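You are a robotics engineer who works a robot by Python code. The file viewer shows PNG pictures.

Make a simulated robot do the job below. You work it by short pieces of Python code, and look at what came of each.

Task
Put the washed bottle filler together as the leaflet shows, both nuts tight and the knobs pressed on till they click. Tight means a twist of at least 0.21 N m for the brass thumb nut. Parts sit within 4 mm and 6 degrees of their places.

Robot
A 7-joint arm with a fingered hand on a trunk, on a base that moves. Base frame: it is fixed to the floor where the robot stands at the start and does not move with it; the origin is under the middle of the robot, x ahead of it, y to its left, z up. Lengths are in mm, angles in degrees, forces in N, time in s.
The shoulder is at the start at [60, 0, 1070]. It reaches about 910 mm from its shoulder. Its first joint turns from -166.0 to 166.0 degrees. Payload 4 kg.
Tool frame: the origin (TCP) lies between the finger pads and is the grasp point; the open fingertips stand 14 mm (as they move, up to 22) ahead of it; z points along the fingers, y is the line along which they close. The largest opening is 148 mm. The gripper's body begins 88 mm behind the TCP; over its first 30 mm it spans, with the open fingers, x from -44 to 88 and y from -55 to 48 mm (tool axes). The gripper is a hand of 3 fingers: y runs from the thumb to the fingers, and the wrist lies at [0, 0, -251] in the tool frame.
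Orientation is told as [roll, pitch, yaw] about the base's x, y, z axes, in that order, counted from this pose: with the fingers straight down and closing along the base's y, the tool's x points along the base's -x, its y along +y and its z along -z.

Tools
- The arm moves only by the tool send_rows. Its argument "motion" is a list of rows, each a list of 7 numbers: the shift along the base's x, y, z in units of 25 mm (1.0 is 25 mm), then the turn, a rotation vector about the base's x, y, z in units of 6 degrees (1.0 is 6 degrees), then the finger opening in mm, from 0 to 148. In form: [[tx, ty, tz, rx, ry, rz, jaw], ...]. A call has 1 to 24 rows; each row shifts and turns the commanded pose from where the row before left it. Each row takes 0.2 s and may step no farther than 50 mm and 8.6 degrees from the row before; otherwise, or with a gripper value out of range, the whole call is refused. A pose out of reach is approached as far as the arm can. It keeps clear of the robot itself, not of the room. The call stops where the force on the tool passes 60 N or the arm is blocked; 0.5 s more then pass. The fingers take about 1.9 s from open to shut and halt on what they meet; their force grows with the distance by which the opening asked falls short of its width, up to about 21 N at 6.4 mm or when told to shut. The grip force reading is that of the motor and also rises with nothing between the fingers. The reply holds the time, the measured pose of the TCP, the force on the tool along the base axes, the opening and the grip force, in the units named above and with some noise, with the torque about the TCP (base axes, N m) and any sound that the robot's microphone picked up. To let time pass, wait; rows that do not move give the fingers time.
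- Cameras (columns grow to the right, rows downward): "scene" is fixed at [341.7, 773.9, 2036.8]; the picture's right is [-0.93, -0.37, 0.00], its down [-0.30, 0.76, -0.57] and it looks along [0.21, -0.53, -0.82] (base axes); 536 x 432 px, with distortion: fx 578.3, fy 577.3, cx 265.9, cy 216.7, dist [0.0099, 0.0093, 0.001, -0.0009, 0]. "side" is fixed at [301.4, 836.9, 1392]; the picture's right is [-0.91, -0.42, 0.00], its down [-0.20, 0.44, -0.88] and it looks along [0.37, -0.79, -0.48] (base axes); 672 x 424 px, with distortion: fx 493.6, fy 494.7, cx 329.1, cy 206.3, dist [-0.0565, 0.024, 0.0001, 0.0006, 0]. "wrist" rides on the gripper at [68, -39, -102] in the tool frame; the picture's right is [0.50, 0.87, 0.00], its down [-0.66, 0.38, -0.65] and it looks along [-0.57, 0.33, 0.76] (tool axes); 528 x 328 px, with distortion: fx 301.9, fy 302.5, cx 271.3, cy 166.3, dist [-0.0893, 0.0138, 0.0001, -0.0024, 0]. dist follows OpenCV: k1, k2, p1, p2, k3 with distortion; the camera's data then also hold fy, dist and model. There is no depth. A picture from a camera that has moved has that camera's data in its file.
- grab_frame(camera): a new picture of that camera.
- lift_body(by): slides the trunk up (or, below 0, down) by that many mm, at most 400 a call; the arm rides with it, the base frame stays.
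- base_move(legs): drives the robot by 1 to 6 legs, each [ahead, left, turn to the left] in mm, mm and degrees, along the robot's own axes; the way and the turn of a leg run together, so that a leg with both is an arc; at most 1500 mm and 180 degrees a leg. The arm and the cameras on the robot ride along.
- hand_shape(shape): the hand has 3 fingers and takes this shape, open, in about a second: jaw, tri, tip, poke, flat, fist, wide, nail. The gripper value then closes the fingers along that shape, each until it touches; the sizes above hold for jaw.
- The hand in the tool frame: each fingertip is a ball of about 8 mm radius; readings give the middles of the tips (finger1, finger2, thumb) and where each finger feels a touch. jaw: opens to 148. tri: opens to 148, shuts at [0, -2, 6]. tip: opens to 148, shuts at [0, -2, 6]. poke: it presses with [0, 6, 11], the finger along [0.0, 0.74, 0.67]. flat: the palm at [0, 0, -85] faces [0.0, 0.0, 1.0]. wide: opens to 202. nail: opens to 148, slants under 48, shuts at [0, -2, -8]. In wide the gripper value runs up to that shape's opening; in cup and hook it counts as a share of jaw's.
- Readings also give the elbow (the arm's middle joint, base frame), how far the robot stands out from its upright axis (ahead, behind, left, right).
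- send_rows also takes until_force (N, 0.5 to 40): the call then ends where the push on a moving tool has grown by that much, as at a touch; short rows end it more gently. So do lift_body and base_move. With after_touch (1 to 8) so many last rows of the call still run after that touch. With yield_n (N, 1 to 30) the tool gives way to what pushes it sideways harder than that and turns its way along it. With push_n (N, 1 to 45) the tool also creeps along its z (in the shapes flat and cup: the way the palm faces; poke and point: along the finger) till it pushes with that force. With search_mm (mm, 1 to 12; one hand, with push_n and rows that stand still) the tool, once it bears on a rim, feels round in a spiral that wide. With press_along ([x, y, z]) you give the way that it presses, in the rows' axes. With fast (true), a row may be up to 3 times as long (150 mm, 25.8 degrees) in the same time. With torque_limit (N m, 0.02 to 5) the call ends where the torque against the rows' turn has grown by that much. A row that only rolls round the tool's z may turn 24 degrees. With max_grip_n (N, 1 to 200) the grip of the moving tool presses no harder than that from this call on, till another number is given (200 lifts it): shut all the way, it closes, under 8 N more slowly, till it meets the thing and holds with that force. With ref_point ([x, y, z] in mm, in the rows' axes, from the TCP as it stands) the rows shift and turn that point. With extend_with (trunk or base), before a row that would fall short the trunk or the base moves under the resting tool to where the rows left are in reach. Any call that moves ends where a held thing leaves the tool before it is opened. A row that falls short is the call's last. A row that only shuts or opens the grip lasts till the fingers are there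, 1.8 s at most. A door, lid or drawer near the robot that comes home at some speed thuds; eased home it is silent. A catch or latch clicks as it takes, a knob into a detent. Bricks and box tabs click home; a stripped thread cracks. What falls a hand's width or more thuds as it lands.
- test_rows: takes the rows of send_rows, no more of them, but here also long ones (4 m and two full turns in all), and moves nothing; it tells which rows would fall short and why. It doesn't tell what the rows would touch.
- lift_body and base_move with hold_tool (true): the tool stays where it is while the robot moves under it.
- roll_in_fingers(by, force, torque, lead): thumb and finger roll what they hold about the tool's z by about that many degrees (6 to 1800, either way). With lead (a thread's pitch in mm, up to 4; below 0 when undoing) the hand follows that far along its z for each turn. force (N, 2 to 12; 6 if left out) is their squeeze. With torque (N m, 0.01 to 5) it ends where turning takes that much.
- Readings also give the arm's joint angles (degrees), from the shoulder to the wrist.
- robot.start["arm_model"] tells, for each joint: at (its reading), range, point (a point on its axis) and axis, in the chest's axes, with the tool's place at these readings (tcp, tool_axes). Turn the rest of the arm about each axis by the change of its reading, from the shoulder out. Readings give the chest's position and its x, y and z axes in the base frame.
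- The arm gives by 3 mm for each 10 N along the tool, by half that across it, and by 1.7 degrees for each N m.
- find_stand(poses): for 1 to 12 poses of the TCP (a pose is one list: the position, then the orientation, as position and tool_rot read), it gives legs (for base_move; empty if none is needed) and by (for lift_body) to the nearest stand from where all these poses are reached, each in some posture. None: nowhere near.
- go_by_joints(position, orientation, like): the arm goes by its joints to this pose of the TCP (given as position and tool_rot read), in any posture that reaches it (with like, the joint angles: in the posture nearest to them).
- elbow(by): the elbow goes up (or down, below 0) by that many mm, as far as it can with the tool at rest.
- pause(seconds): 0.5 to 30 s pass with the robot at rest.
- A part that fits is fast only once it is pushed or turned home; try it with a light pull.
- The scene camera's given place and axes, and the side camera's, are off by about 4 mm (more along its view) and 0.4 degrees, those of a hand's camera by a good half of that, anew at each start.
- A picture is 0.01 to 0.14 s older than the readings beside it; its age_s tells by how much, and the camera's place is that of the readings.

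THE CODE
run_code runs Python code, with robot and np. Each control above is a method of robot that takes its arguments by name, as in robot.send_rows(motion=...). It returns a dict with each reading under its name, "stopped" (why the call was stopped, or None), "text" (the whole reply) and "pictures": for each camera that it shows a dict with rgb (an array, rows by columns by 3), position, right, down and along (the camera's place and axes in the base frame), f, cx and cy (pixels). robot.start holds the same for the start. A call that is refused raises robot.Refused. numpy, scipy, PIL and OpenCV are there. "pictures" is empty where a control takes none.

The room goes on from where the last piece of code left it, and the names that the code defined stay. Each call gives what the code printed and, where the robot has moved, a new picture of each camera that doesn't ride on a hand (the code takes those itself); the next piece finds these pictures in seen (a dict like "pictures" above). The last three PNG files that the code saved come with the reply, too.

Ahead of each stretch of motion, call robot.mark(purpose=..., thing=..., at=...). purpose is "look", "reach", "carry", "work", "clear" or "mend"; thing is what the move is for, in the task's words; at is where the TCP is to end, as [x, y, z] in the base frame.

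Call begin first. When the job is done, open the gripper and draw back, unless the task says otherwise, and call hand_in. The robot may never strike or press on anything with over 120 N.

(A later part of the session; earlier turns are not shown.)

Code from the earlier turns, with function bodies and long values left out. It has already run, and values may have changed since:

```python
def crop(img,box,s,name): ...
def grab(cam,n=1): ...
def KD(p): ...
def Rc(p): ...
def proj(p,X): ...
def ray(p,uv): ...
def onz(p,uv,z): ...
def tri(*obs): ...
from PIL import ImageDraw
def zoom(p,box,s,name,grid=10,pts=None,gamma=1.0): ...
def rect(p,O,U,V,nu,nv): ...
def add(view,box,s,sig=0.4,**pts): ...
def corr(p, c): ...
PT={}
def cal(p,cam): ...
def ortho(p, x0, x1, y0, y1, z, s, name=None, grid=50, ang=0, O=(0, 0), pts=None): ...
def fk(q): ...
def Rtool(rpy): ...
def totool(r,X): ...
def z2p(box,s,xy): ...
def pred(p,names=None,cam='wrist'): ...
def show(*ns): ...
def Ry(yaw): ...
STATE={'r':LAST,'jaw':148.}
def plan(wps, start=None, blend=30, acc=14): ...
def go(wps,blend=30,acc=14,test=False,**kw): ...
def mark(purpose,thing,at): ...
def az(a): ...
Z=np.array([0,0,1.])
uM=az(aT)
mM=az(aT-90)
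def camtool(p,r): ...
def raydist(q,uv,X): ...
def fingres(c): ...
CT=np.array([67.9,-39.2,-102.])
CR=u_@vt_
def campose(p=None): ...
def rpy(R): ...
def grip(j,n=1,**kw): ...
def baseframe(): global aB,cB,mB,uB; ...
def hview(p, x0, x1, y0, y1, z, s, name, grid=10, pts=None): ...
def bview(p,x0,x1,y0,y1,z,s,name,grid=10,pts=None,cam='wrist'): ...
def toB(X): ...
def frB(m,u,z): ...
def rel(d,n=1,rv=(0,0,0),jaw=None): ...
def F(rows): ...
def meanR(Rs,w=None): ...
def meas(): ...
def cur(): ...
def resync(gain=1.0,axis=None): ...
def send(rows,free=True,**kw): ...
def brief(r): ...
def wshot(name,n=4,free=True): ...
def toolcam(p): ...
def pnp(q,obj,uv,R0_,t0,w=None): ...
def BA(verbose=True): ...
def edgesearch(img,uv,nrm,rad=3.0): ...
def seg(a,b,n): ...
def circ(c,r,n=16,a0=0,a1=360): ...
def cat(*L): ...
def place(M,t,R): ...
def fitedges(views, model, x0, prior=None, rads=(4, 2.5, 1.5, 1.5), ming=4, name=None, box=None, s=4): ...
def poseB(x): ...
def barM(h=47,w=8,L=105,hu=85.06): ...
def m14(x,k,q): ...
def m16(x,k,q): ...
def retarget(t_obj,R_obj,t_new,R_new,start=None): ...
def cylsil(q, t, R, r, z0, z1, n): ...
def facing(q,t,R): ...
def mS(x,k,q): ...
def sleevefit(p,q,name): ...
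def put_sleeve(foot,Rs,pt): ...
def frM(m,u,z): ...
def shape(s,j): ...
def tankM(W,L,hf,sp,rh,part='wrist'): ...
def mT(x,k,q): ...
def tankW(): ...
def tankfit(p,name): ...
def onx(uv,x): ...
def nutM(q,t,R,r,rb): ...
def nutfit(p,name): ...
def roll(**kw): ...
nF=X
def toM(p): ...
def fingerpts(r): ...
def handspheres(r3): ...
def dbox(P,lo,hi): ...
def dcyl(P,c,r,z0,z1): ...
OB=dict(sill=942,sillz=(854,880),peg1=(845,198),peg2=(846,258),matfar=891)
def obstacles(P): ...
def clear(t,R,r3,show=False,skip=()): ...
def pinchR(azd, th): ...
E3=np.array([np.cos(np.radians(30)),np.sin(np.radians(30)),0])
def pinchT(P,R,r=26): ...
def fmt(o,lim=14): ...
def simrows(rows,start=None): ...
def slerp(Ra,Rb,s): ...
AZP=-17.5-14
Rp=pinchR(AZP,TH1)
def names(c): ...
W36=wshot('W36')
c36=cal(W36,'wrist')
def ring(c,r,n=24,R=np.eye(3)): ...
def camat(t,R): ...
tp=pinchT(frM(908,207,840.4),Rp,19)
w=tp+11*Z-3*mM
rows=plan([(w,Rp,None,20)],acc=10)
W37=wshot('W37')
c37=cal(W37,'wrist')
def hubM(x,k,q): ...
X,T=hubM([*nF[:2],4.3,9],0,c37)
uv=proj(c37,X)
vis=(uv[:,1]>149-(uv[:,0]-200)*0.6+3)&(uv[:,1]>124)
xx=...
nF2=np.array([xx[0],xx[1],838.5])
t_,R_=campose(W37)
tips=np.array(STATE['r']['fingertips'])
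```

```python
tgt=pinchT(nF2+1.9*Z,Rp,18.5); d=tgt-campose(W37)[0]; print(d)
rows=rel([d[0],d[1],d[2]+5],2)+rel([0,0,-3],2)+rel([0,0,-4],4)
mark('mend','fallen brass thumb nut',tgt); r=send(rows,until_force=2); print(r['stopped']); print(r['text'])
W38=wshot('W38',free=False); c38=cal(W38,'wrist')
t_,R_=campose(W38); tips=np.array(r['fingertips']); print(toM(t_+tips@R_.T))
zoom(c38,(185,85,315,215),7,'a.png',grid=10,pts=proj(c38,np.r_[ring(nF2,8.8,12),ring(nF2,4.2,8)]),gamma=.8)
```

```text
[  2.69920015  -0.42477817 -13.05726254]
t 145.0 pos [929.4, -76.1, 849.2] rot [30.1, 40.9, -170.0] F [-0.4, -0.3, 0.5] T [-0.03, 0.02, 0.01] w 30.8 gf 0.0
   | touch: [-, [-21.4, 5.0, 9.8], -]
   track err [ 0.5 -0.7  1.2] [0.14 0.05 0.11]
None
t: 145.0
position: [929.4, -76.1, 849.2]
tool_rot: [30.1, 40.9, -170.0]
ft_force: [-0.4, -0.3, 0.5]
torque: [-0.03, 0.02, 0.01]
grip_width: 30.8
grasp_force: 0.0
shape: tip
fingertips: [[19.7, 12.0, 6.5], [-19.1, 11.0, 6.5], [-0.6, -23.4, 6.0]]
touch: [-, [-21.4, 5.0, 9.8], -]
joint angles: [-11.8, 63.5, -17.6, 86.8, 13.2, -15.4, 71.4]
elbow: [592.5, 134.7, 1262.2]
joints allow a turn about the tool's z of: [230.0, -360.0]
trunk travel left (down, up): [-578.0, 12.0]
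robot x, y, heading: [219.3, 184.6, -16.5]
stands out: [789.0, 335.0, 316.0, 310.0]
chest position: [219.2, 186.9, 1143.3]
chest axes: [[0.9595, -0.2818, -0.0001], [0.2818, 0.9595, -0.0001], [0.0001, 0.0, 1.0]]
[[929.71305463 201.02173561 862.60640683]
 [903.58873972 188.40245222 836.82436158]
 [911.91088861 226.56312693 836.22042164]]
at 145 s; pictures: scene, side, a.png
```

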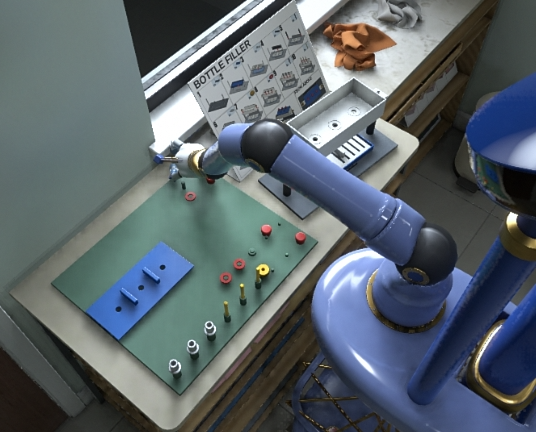

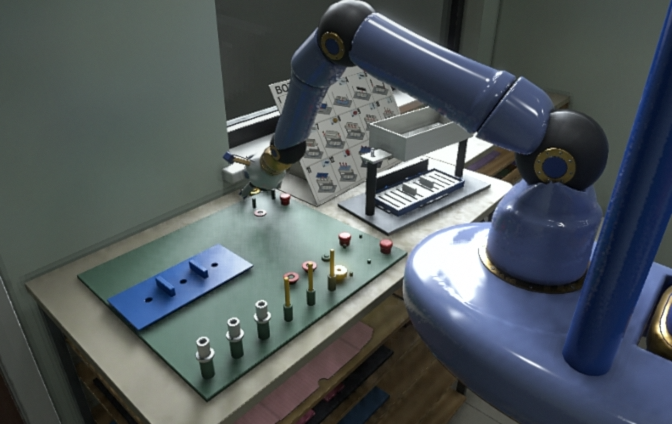

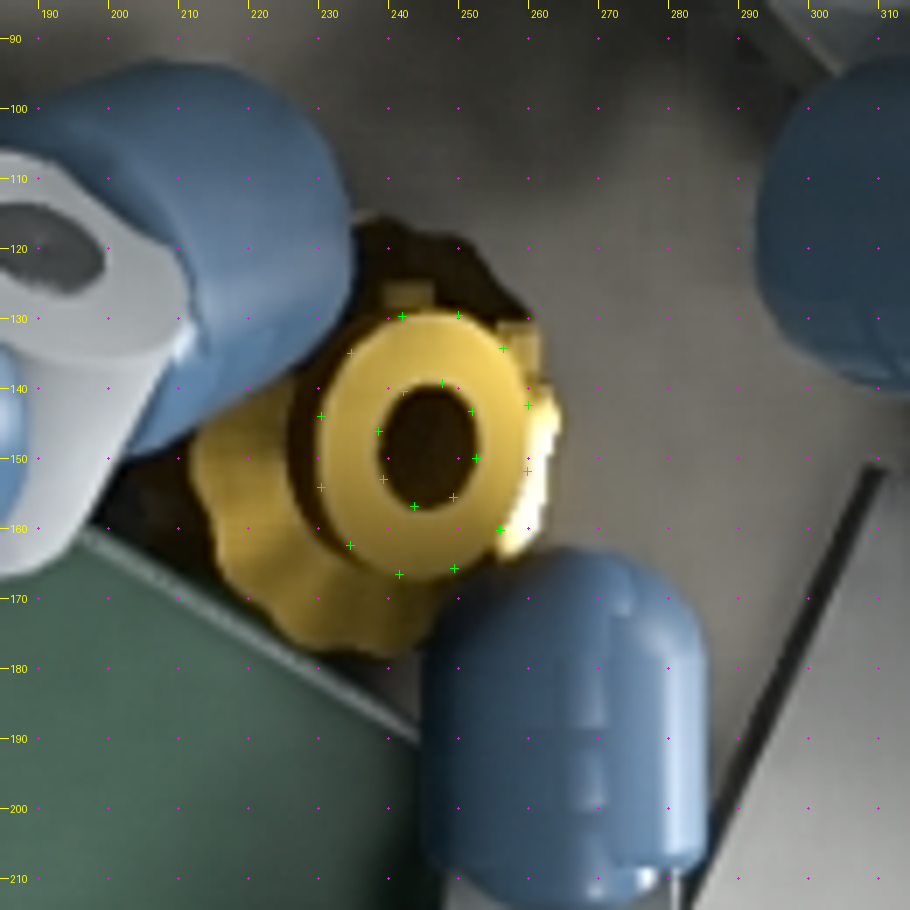

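```python
r=grip(0,1,max_grip_n=6); print(r['text'])
W39=wshot('W39',free=False); c39=cal(W39,'wrist')
t_,R_=campose(W39); tips=np.array(r['fingertips']); print(toM(t_+tips@R_.T))
zoom(c39,(185,85,315,215),7,'a.png',grid=10,pts=proj(c39,np.r_[ring(nF2,8.8,12),ring(nF2,4.2,8)]),gamma=.8)
```

```text
t 145.9 pos [929.4, -76.3, 849.1] rot [30.1, 40.9, -170.0] F [0.2, -1.2, 0.5] T [0.01, 0.01, 0.01] w 19.7 gf 0.0
   | mean force: [-0.44, -0.11, 0.24]
   | touch: [-, [-18.1, 5.1, 14.9], [-6.3, -21.2, 11.8]]
   tips [[11.8, 6.3, 5.8], [-17.2, 9.7, 5.4], [-0.2, -19.0, 6.4]]
t: 145.9
position: [929.4, -76.3, 849.1]
tool_rot: [30.1, 40.9, -170.0]
ft_force: [0.2, -1.2, 0.5]
mean force: [-0.44, -0.11, 0.24]
torque: [0.01, 0.01, 0.01]
grip_width: 19.7
grasp_force: 0.0
shape: tip
fingertips: [[11.8, 6.3, 5.8], [-17.2, 9.7, 5.4], [-0.2, -19.0, 6.4]]
touch: [-, [-18.1, 5.1, 14.9], [-6.3, -21.2, 11.8]]
joint angles: [-11.8, 63.5, -17.5, 86.8, 13.1, -15.4, 71.4]
elbow: [592.5, 134.7, 1262.2]
joints allow a turn about the tool's z of: [230.0, -360.0]
trunk travel left (down, up): [-578.0, 12.0]
robot x, y, heading: [219.3, 184.6, -16.5]
stands out: [783.0, 335.0, 316.0, 310.0]
chest position: [219.3, 186.8, 1143.2]
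chest axes: [[0.9595, -0.2818, -0.0001], [0.2818, 0.9595, 0.0], [0.0001, 0.0, 1.0]]
[[923.39945609 203.47656242 855.61508609]
 [904.02879647 190.30910157 838.17617784]
 [913.06027205 222.43328532 837.77709488]]
at 146 s; pictures: scene, side, a.png
```

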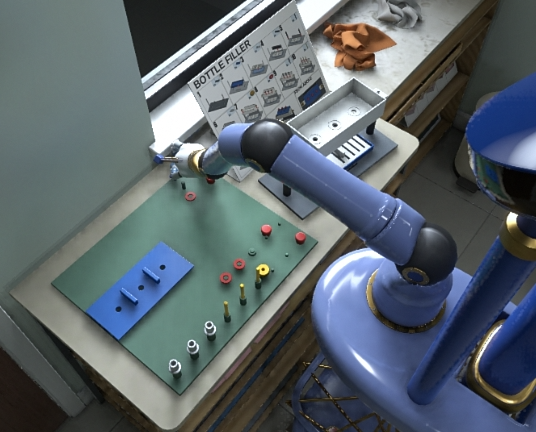

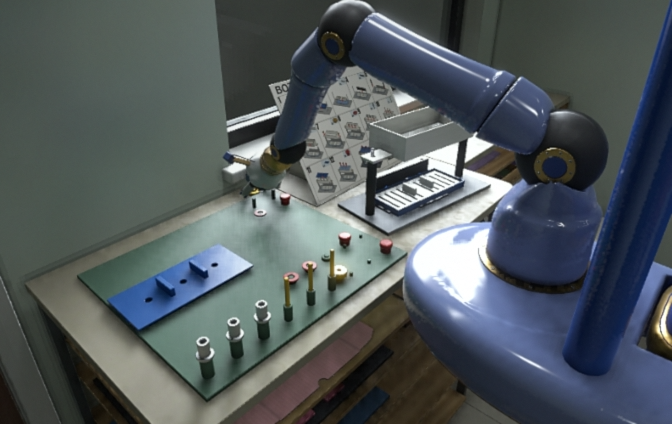

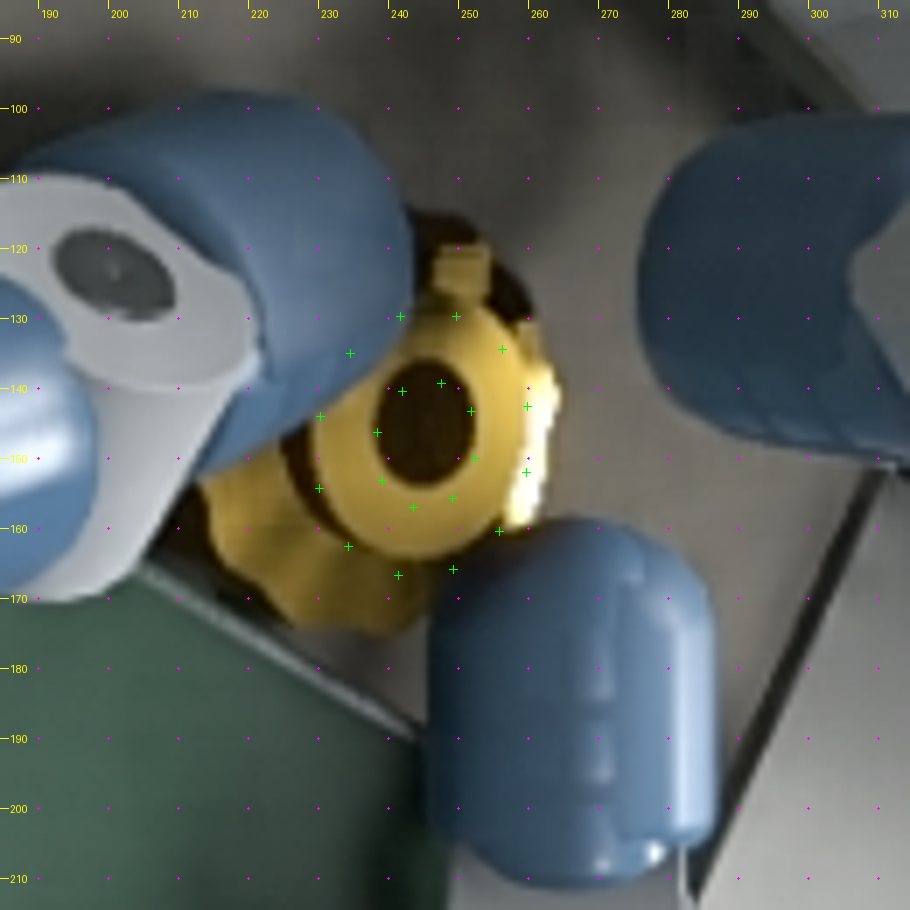

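```python
r=grip(0,3); print(r['text'])
W39=wshot('W39',free=False); c39=cal(W39,'wrist')
t_,R_=campose(W39); tips=np.array(r['fingertips']); print(toM(t_+tips@R_.T), np.linalg.norm(tips[1]-tips[2]))
zoom(c39,(185,85,315,215),7,'a.png',grid=10,pts=proj(c39,np.r_[ring(nF2,8.8,12),ring(nF2,4.2,8)]),gamma=.8)
```

```text
t 146.6 pos [929.4, -75.7, 848.9] rot [30.1, 40.9, -170.0] F [-0.3, 0.7, 0.5] T [0.03, -0.01, -0.01] w 16.0 gf 3.5
   | mean force: [-0.26, -0.35, 0.45]
   | touch: [-, [-16.9, 6.2, 15.1], [-5.3, -20.2, 14.1]]
   tips [[2.9, 1.7, 4.5], [-15.8, 10.4, 5.9], [-0.2, -19.0, 6.4]]
t: 146.6
position: [929.4, -75.7, 848.9]
tool_rot: [30.1, 40.9, -170.0]
ft_force: [-0.3, 0.7, 0.5]
mean force: [-0.26, -0.35, 0.45]
torque: [0.03, -0.01, -0.01]
grip_width: 16.0
grasp_force: 3.5
shape: tip
fingertips: [[2.9, 1.7, 4.5], [-15.8, 10.4, 5.9], [-0.2, -19.0, 6.4]]
touch: [-, [-16.9, 6.2, 15.1], [-5.3, -20.2, 14.1]]
joint angles: [-11.8, 63.5, -17.5, 86.8, 13.1, -15.4, 71.4]
elbow: [592.5, 134.7, 1262.2]
joints allow a turn about the tool's z of: [230.0, -360.0]
trunk travel left (down, up): [-578.0, 12.0]
robot x, y, heading: [219.3, 184.7, -16.5]
stands out: [777.0, 335.0, 317.0, 310.0]
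chest position: [219.3, 187.0, 1143.2]
chest axes: [[0.9595, -0.2817, -0.0001], [0.2817, 0.9595, -0.0001], [0.0001, 0.0001, 1.0]]
[[915.81940783 205.37640832 848.73451975]
 [905.25036727 190.59941072 838.87167414]
 [912.89437036 222.97177137 837.61888414]] 33.286183319810036
at 147 s; pictures: scene, side, a.png
```

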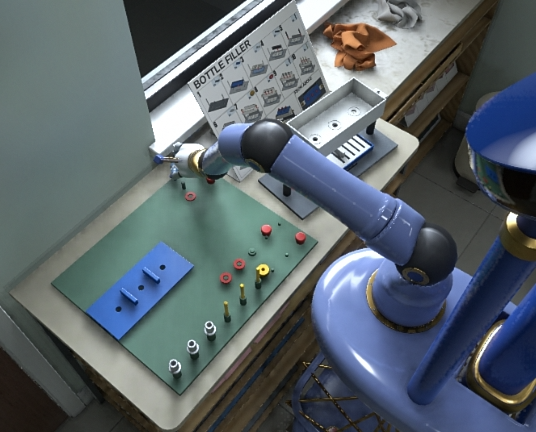

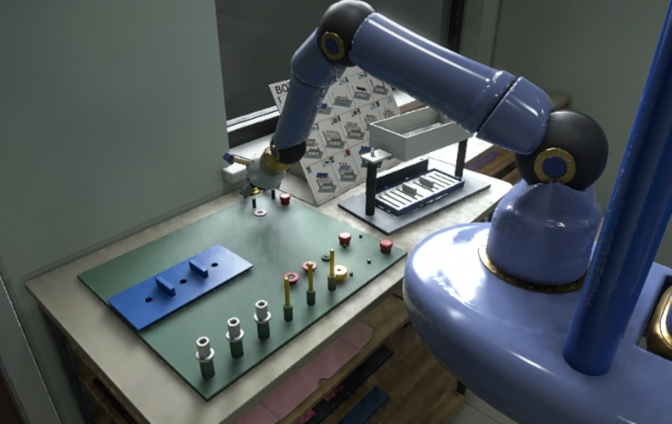

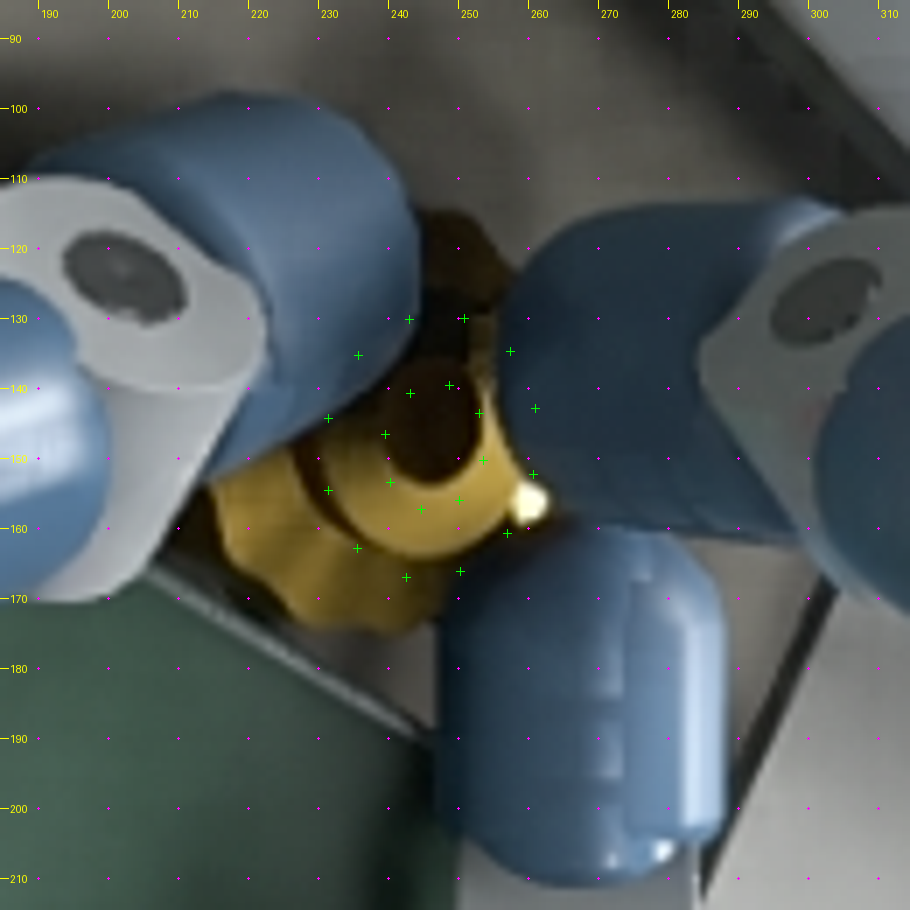

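```python
nF3=onz(c39,[246.3,144.7],838.5); print('nut',toM(nF3))
for tt in ([-16.9,6.2,15.1],[-5.3,-20.2,14.1],[-18.1,5.1,14.9],[-6.3,-21.2,11.8],[-15.8,10.4,5.9],[-0.2,-19.0,6.4],[2.9,1.7,4.5]):
    w=t_+R_@np.array(tt); dd=w-nF3; print(tt,'fwd %.1f lat %.1f r %.1f z %.1f'%(dd@az(AZP),dd@az(AZP+90),np.hypot(*dd[:2]),w[2]))
zoom(c39,(0,0,528,328),2.5,'a.png',grid=0,pts=proj(c39,[t_+R_@np.array(tt) for tt in ([-16.9,6.2,15.1],[-5.3,-20.2,14.1],[-15.8,10.4,5.9],[-0.2,-19.0,6.4],[2.9,1.7,4.5])]))
sd=grab('side',6); zoom(sd,(215,135,305,215),11,'b.png',grid=0,gamma=.8)
```

```text
nut [910.25618804 208.20627968 838.5       ]
[-16.9, 6.2, 15.1] fwd 4.4 lat -15.2 r 15.8 z 830.5
[-5.3, -20.2, 14.1] fwd 1.5 lat 13.4 r 13.5 z 828.8
[-18.1, 5.1, 14.9] fwd 3.2 lat -14.9 r 15.2 z 829.5
[-6.3, -21.2, 11.8] fwd -1.1 lat 13.8 r 13.9 z 829.3
[-15.8, 10.4, 5.9] fwd -0.6 lat -18.3 r 18.3 z 838.9
[-0.2, -19.0, 6.4] fwd -1.0 lat 15.0 r 15.0 z 837.6
[2.9, 1.7, 4.5] fwd 6.1 lat -1.4 r 6.2 z 848.7
at 147 s; pictures: a.png, b.png
```

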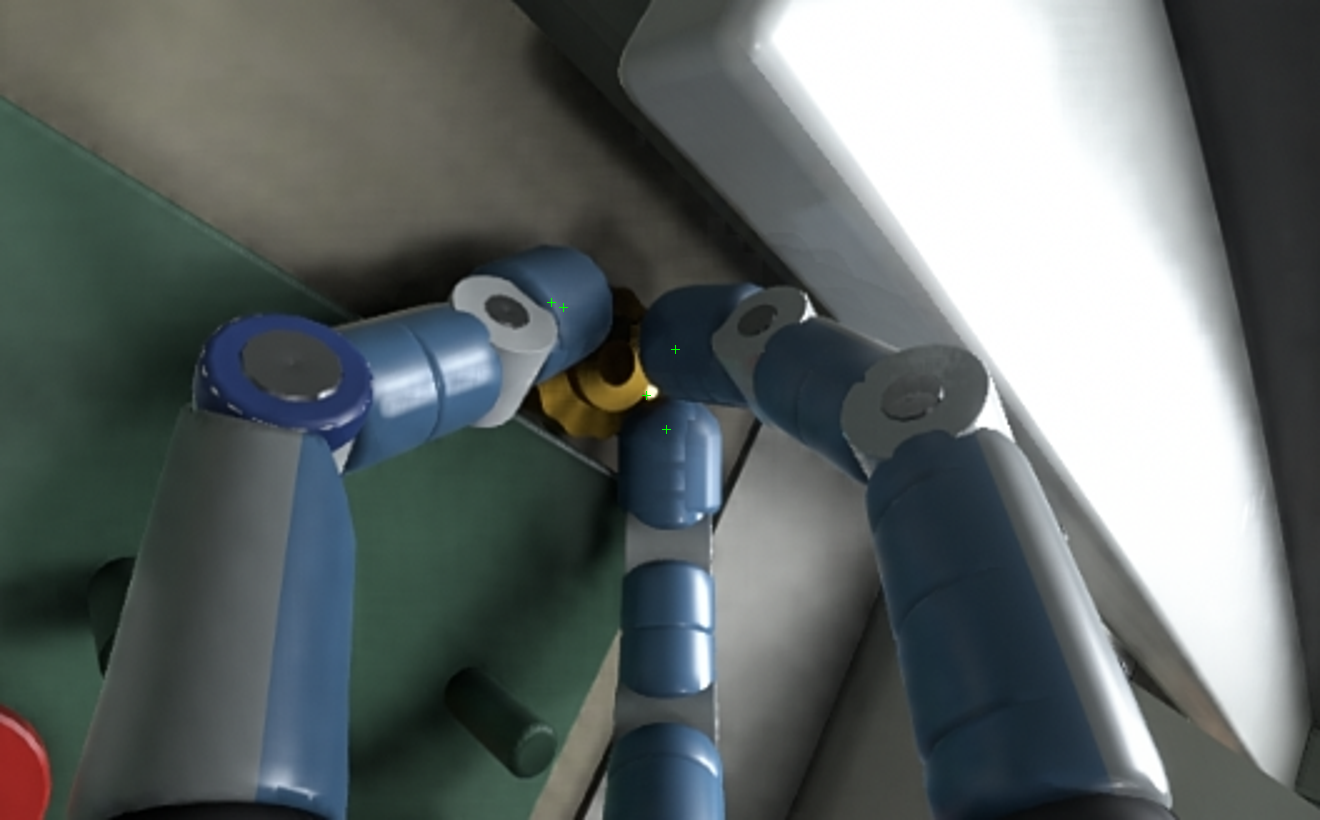

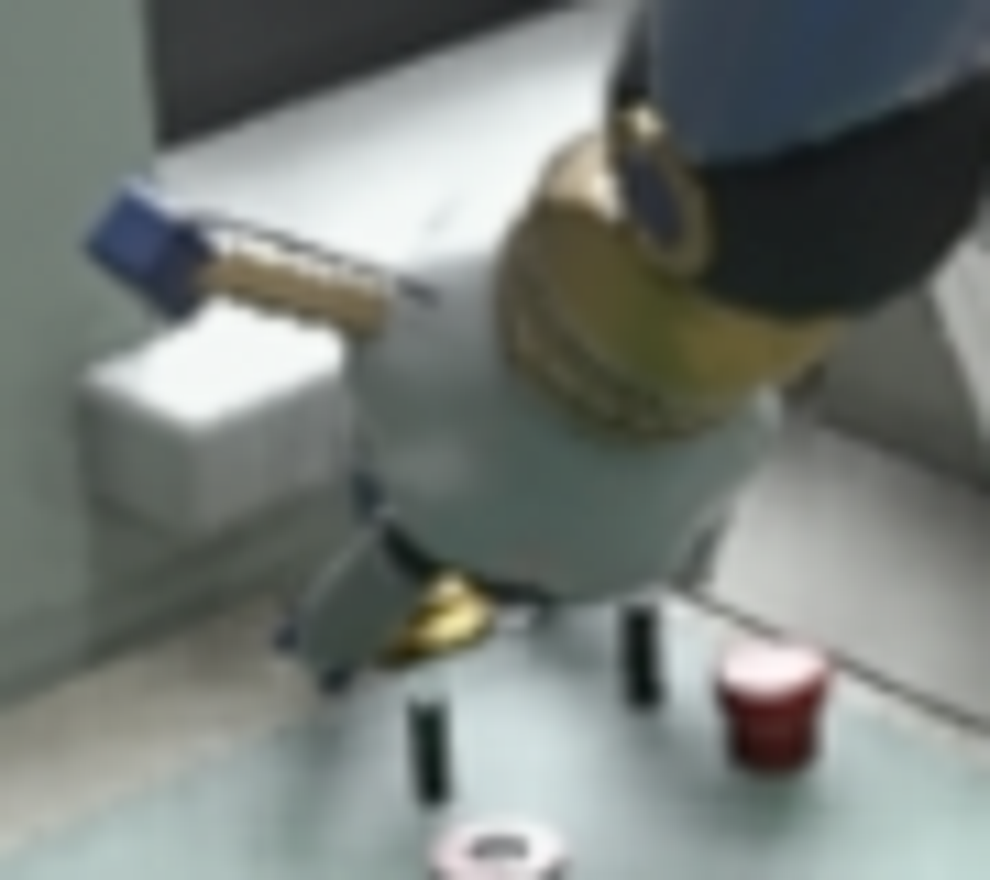

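```python
n38=onz(c38,[245.7,148.3],838.5)
print(toM(n38), 'view dir',(n38-c38['position']), 'px per mm height',proj(c38,[n38])-proj(c38,[n38-Z]))
im=zoom(c38,(195,105,275,190),11,None,grid=10,gamma=.5); dr=ImageDraw.Draw(im)
for rr,dz,col in ((8.8,0,'lime'),(8.8,-5,'red'),(14.6,-6,'cyan'),(14.6,-16,'magenta')):
    for u,v in proj(c38,ring(n38+dz*Z,rr,48)):
        a,b=(u-195+.5)*11,(v-105+.5)*11; dr.ellipse([a-2,b-2,a+2,b+2],fill=col)
im.save('a.png')
n36=onz(c36,[215,104],838.5)
im=zoom(c36,(170,70,245,120),14,None,grid=10,gamma=.6); dr=ImageDraw.Draw(im)
for rr,dz,col in ((8.8,0,'lime'),(8.8,-5,'red'),(14.6,-6,'cyan'),(14.6,-16,'magenta')):
    for u,v in proj(c36,ring(n36+dz*Z,rr,48)):
        a,b=(u-170+.5)*14,(v-70+.5)*14; dr.ellipse([a-2,b-2,a+2,b+2],fill=col)
im.save('b.png'); print(toM(n36))
```

```text
[908.81730744 207.00909468 838.5       ] view dir [   6.9151739   -84.5927607  -112.35127643] px per mm height [[1.27978578 0.20731406]]
[908.78483784 207.03733331 838.5       ]
at 147 s; pictures: a.png, b.png
```

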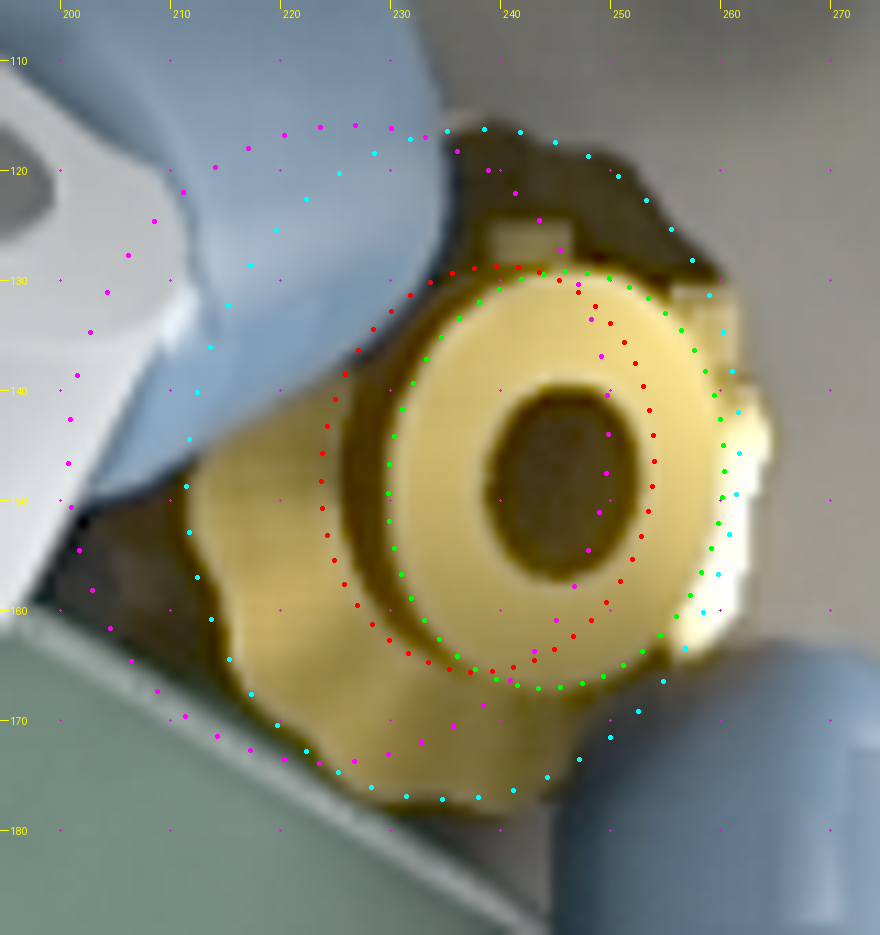

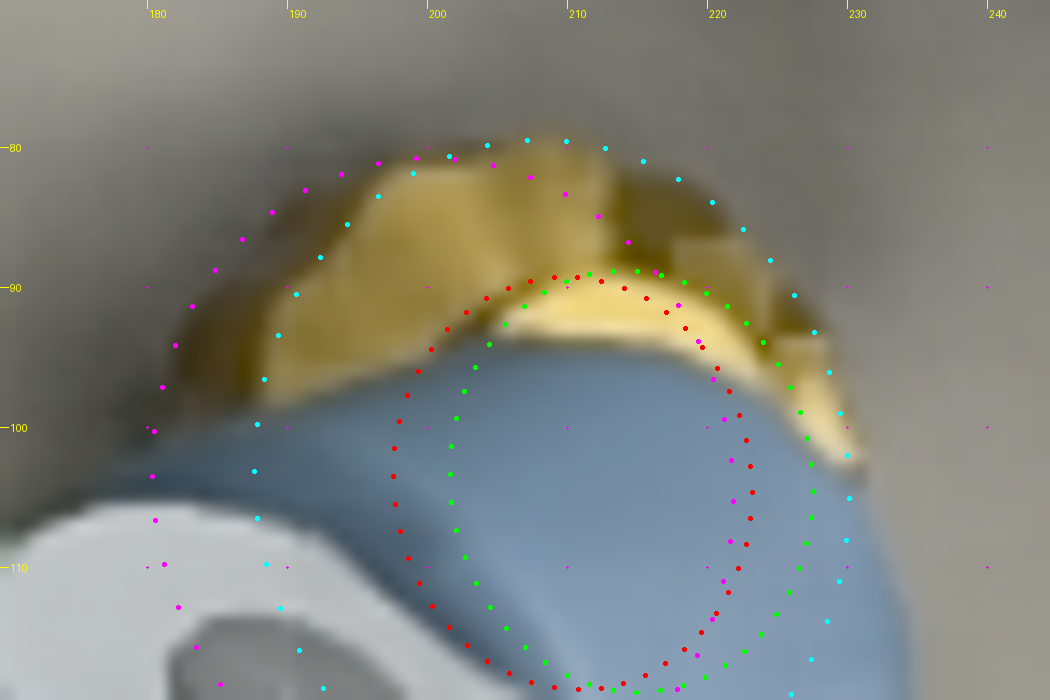

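```python
resync(.5); w=cur()[0]+11*Z-3*mM
mark('mend','fallen brass thumb nut',w)
r=send(rel(2*Z-.5*mM)+rel(4*Z-1*mM)+rel(5*Z-1.5*mM)); print(r['text'])
W40=wshot('W40'); c40=cal(W40,'wrist')
zoom(c40,(185,85,315,215),7,'a.png',grid=10,gamma=.8)
```

```text
t 147.8 pos [926.3, -75.9, 860.5] rot [30.1, 40.9, -170.0] F [0.3, -0.6, -0.8] T [-0.01, -0.03, -0.01] w 15.9 gf 3.4
   | touch: [-, [-15.0, 7.4, 15.6], [-4.7, -20.0, 15.0]]
   track err [-1.   0.   0.3] [0.07 0.04 0.12]
t: 147.8
position: [926.3, -75.9, 860.5]
tool_rot: [30.1, 40.9, -170.0]
ft_force: [0.3, -0.6, -0.8]
torque: [-0.01, -0.03, -0.01]
grip_width: 15.9
grasp_force: 3.4
shape: tip
fingertips: [[3.7, 2.3, 3.5], [-14.9, 10.9, 6.5], [-0.2, -19.0, 6.4]]
touch: [-, [-15.0, 7.4, 15.6], [-4.7, -20.0, 15.0]]
joint angles: [-11.9, 61.6, -17.5, 88.4, 12.9, -15.2, 71.1]
elbow: [587.5, 137.8, 1271.3]
joints allow a turn about the tool's z of: [230.0, -360.0]
trunk travel left (down, up): [-578.0, 12.0]
robot x, y, heading: [219.3, 184.6, -16.5]
stands out: [773.0, 335.0, 316.0, 310.0]
chest position: [219.3, 186.9, 1143.2]
chest axes: [[0.9595, -0.2818, -0.0001], [0.2818, 0.9595, -0.0001], [0.0001, 0.0, 1.0]]
at 148 s; pictures: scene, side, a.png
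```

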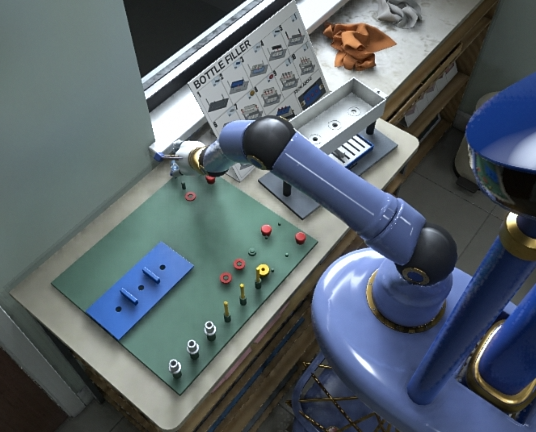

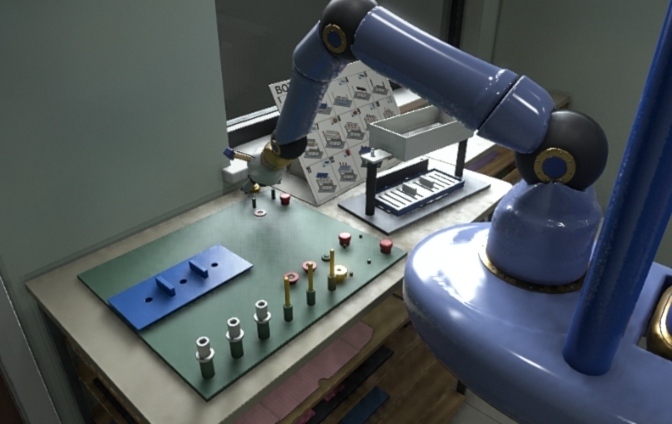

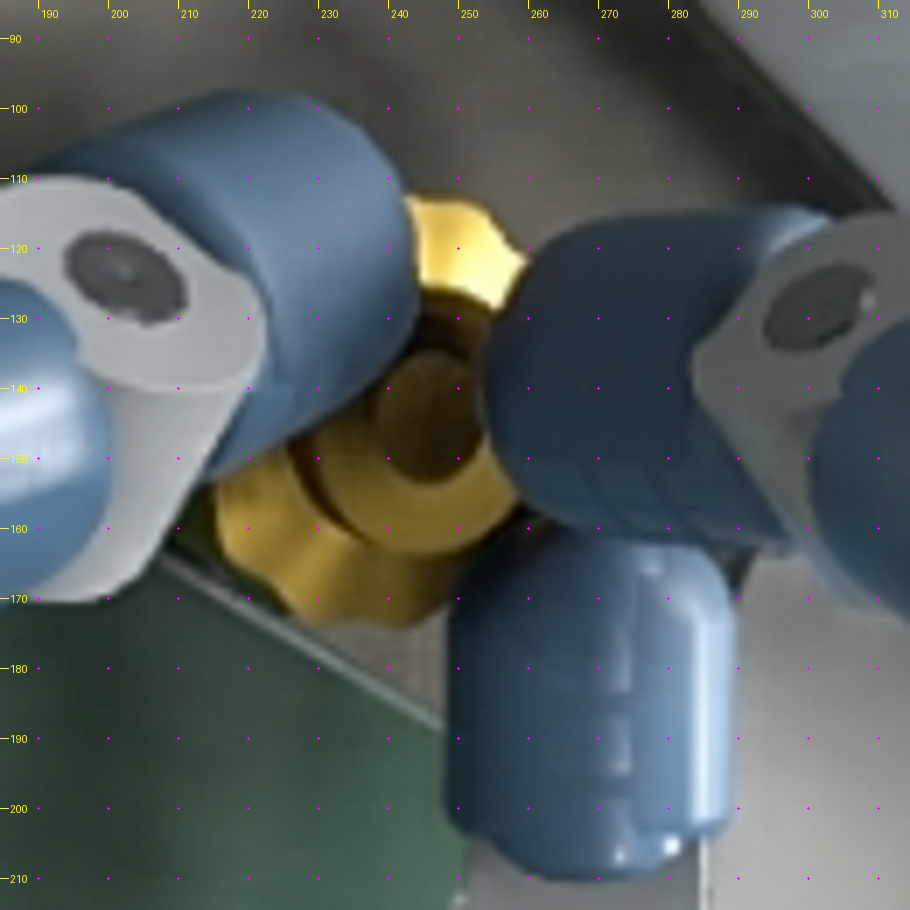

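```python
t39,R39=campose(W39); hubw=onz(c39,[246.3,144.7],837.2)
hub_t=R39.T@(hubw-t39); up_t=R39.T@Z; fw_t=R39.T@az(AZP)
E1_t=hub_t-14.6*up_t+14.6*fw_t; print('E1 tool e3,z',E1_t@E3,E1_t[2])
TH2=-28; Rf=pinchR(AZP,TH2); tf=frM(700,305,828+5)-Rf@E1_t
pa,Ra=cur()
wps=[(pa+26*Z-12*mM+3*uM,None,None,16),(frM(835,285,884),slerp(Ra,Rf,.3),None,30),(tf+22*Z+25*mM,slerp(Ra,Rf,.93),None,30),(tf,Rf,None,14)]
rows=plan(wps,blend=[14,40,14],acc=9); print(len(rows))
for p,R,j in simrows(rows): print(toM(p).round(0),'nut',toM(p+R@(hub_t-8*up_t)).round(0),fmt(clear(p,R,[3.4,19,19]),14))
print(robot.test_rows(motion=rows[:24])['text'])
```

```text
E1 tool e3,z -10.448097932891661 28.486081157980642
17
[903. 208. 868.] nut [903. 208. 848.] 
[896. 211. 881.] nut [896. 211. 861.] 
[888. 218. 886.] nut [888. 219. 866.] 
[877. 233. 885.] nut [875. 234. 866.] 
[861. 252. 885.] nut [857. 253. 865.] 
[841. 272. 884.] nut [835. 274. 865.] 
[825. 282. 883.] nut [816. 285. 865.] 
[812. 287. 882.] nut [801. 291. 865.] 
[799. 291. 880.] nut [786. 295. 866.] 
[785. 293. 879.] nut [770. 297. 866.] 
[772. 295. 878.] nut [755. 300. 867.] 
[761. 297. 877.] nut [744. 302. 868.] 
[753. 298. 875.] nut [735. 303. 868.] 
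[748. 298. 873.] nut [730. 304. 867.] 
[737. 299. 867.] nut [718. 304. 861.] 
[727. 299. 858.] nut [708. 304. 853.] 
[722. 299. 853.] nut [703. 304. 849.] mat:10.4(f0s0)
every row is in reach
fingertips at the last pose, as now bent (base frame): [[780.0, 67.0, 849.0], [761.0, 58.0, 851.0], [777.0, 88.0, 852.0]]
at 148 s; pictures: scene, side
```

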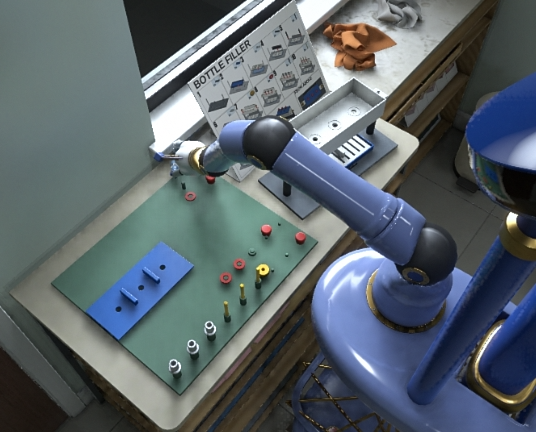

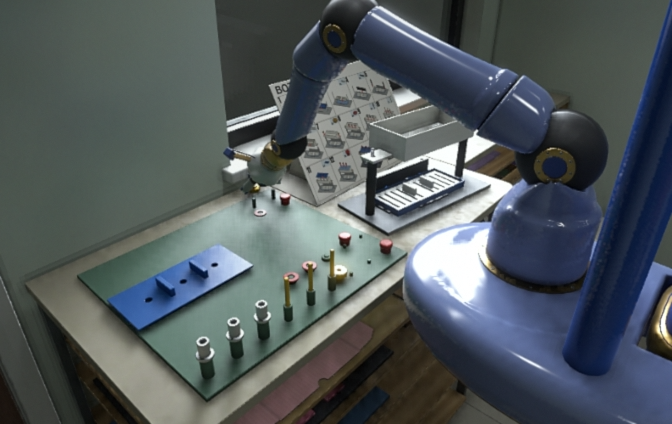

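```python
wps=[(pa+34*Z-12*mM+3*uM,None,None,18),(frM(840,290,895),slerp(Ra,Rf,.27),None,30),(tf+20*Z+20*mM,slerp(Ra,Rf,.95),None,30),(tf,Rf,None,14)]
rows=plan(wps,blend=[14,40,14],acc=9); print(len(rows))
mark('mend','fallen brass thumb nut',tf); r=send(rows); print(r['text'])
W41=wshot('W41'); c41=cal(W41,'wrist')
zoom(c41,(185,85,315,215),7,'a.png',grid=10,gamma=.8)
sd=grab('side',6); uv=proj(cal(sd,'side'),[frM(703,304,850)])[0].astype(int); zoom(sd,(uv[0]-45,uv[1]-50,uv[0]+45,uv[1]+30),11,'b.png',grid=0,gamma=.8)
```

```text
17
t 150.5 pos [844.5, 44.0, 884.7] rot [1.5, 1.8, 178.6] F [-0.3, 0.5, -0.8] T [0.04, 0.01, 0.04] w 6.3 gf 0.1
   | stopped in row 12: the held thing left the tool; the commanded pose is now the measured one
t: 150.5
position: [844.5, 44.0, 884.7]
tool_rot: [1.5, 1.8, 178.6]
ft_force: [-0.3, 0.5, -0.8]
torque: [0.04, 0.01, 0.04]
grip_width: 6.3
grasp_force: 0.1
shape: tip
fingertips: [[4.2, 1.9, 4.5], [-11.4, 7.7, 5.6], [0.0, -12.9, 5.5]]
joint angles: [-12.3, 55.5, -13.8, 73.3, 13.2, 50.6, 71.4]
elbow: [572.5, 141.6, 1302.9]
joints allow a turn about the tool's z of: [120.0, -280.0]
trunk travel left (down, up): [-577.0, 13.0]
robot x, y, heading: [219.2, 184.7, -16.5]
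stands out: [718.0, 335.0, 316.0, 310.0]
chest position: [219.2, 187.5, 1142.5]
chest axes: [[0.9594, -0.2819, -0.0005], [0.2819, 0.9594, 0.0002], [0.0005, -0.0004, 1.0]]
stopped in row 12: the held thing left the tool; the commanded pose is now the measured one
at 151 s; pictures: scene, side, a.png, b.png
```

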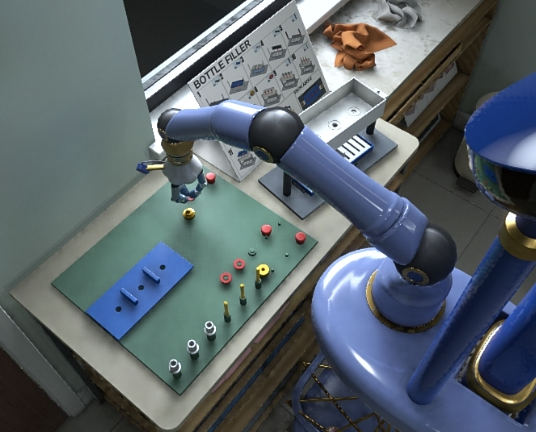

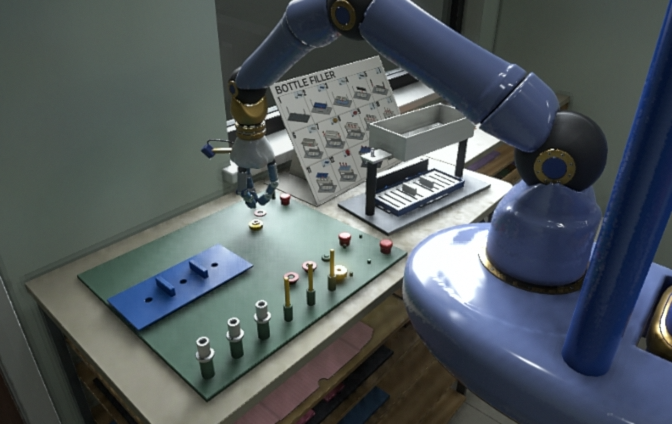

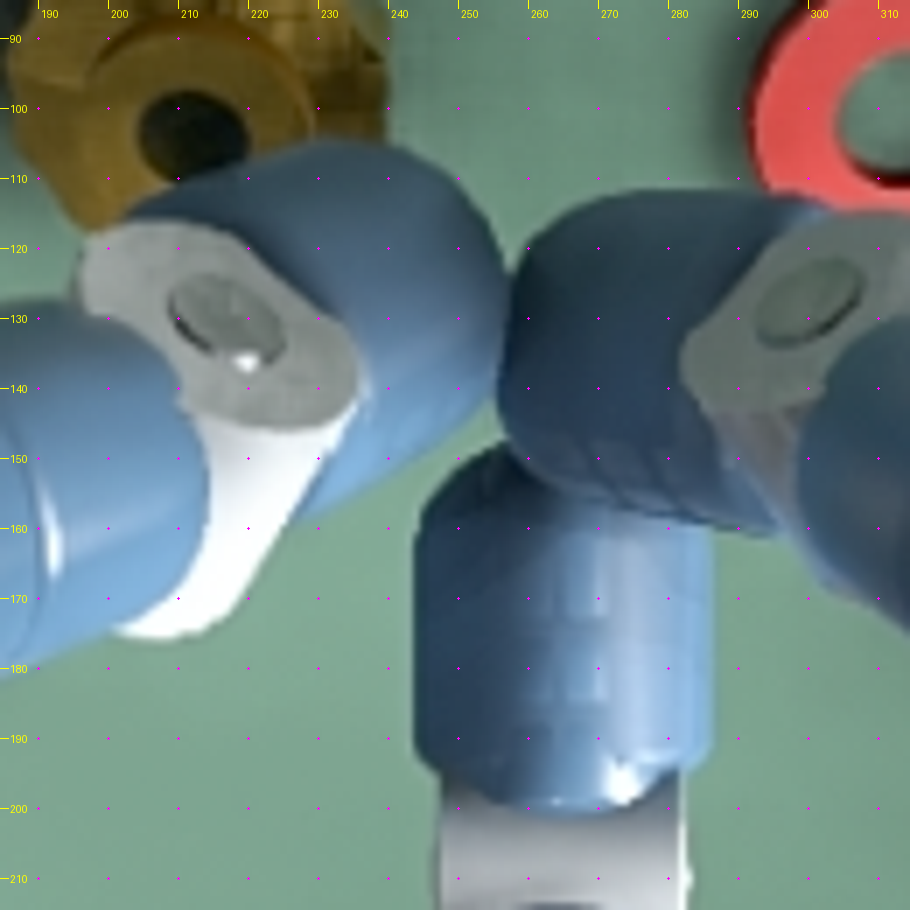

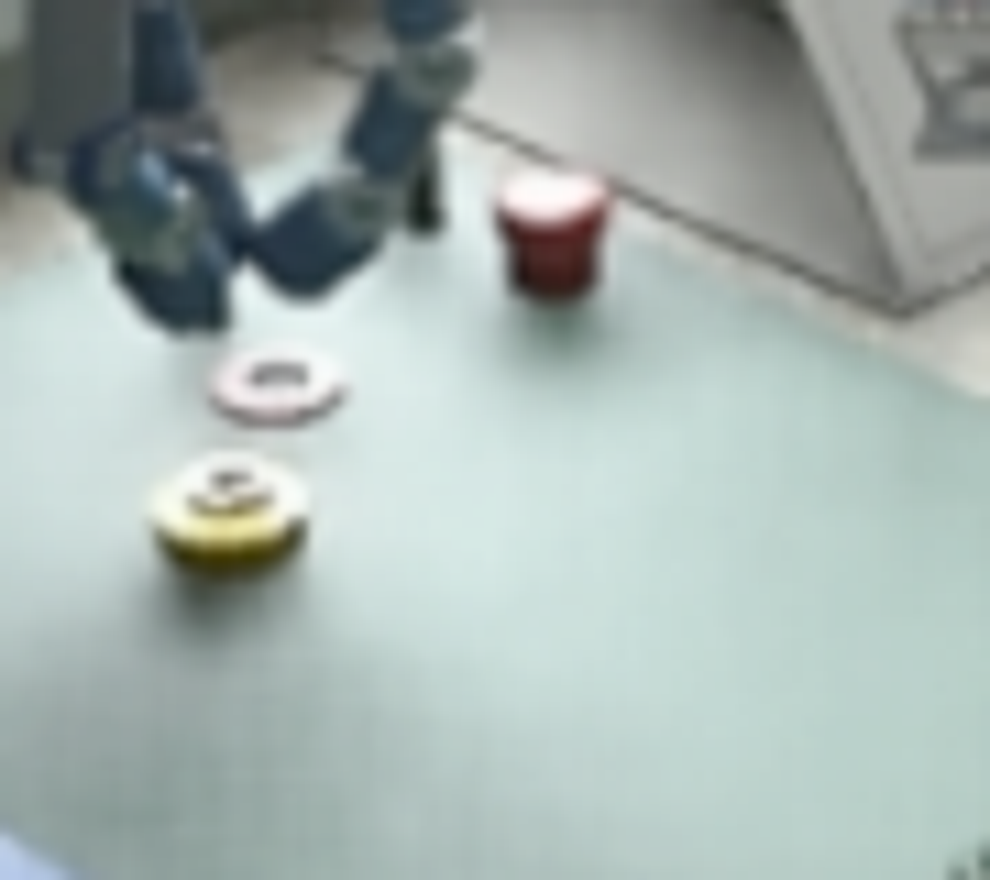

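```python
W41=wshot('W41'); c41=cal(W41,'wrist'); zoom(c41,(130,20,380,180),5,'a.png',grid=10,gamma=.8)
sc=cal(grab('scene',6),'scene'); sd=cal(grab('side',6),'side')
nG=onz(c41,[212,104],842.6); print(toM(nG),nG)
uv=proj(sc,[nG])[0].astype(int); zoom(sc,(uv[0]-25,uv[1]-25,uv[0]+25,uv[1]+20),18,'b.png',grid=5,pts=proj(sc,[nG]))
uv=proj(sd,[nG])[0].astype(int); zoom(sd,(uv[0]-25,uv[1]-25,uv[0]+25,uv[1]+20),18,'c.png',grid=5,pts=proj(sd,[nG]))
print(PT['ringC'],toM(onz(c41,[312,102],832.6)),onz(c41,[312,102],832.6))
```

```text
[772.90464139 313.25705614 842.6       ] [831.33047132  66.34165625 842.6       ]
[855.59827772  12.26238412 832.32695662] [810.35358237 269.67215582 832.6       ] [853.93992883  13.51288428 832.6       ]
at 151 s; pictures: a.png, b.png, c.png
```

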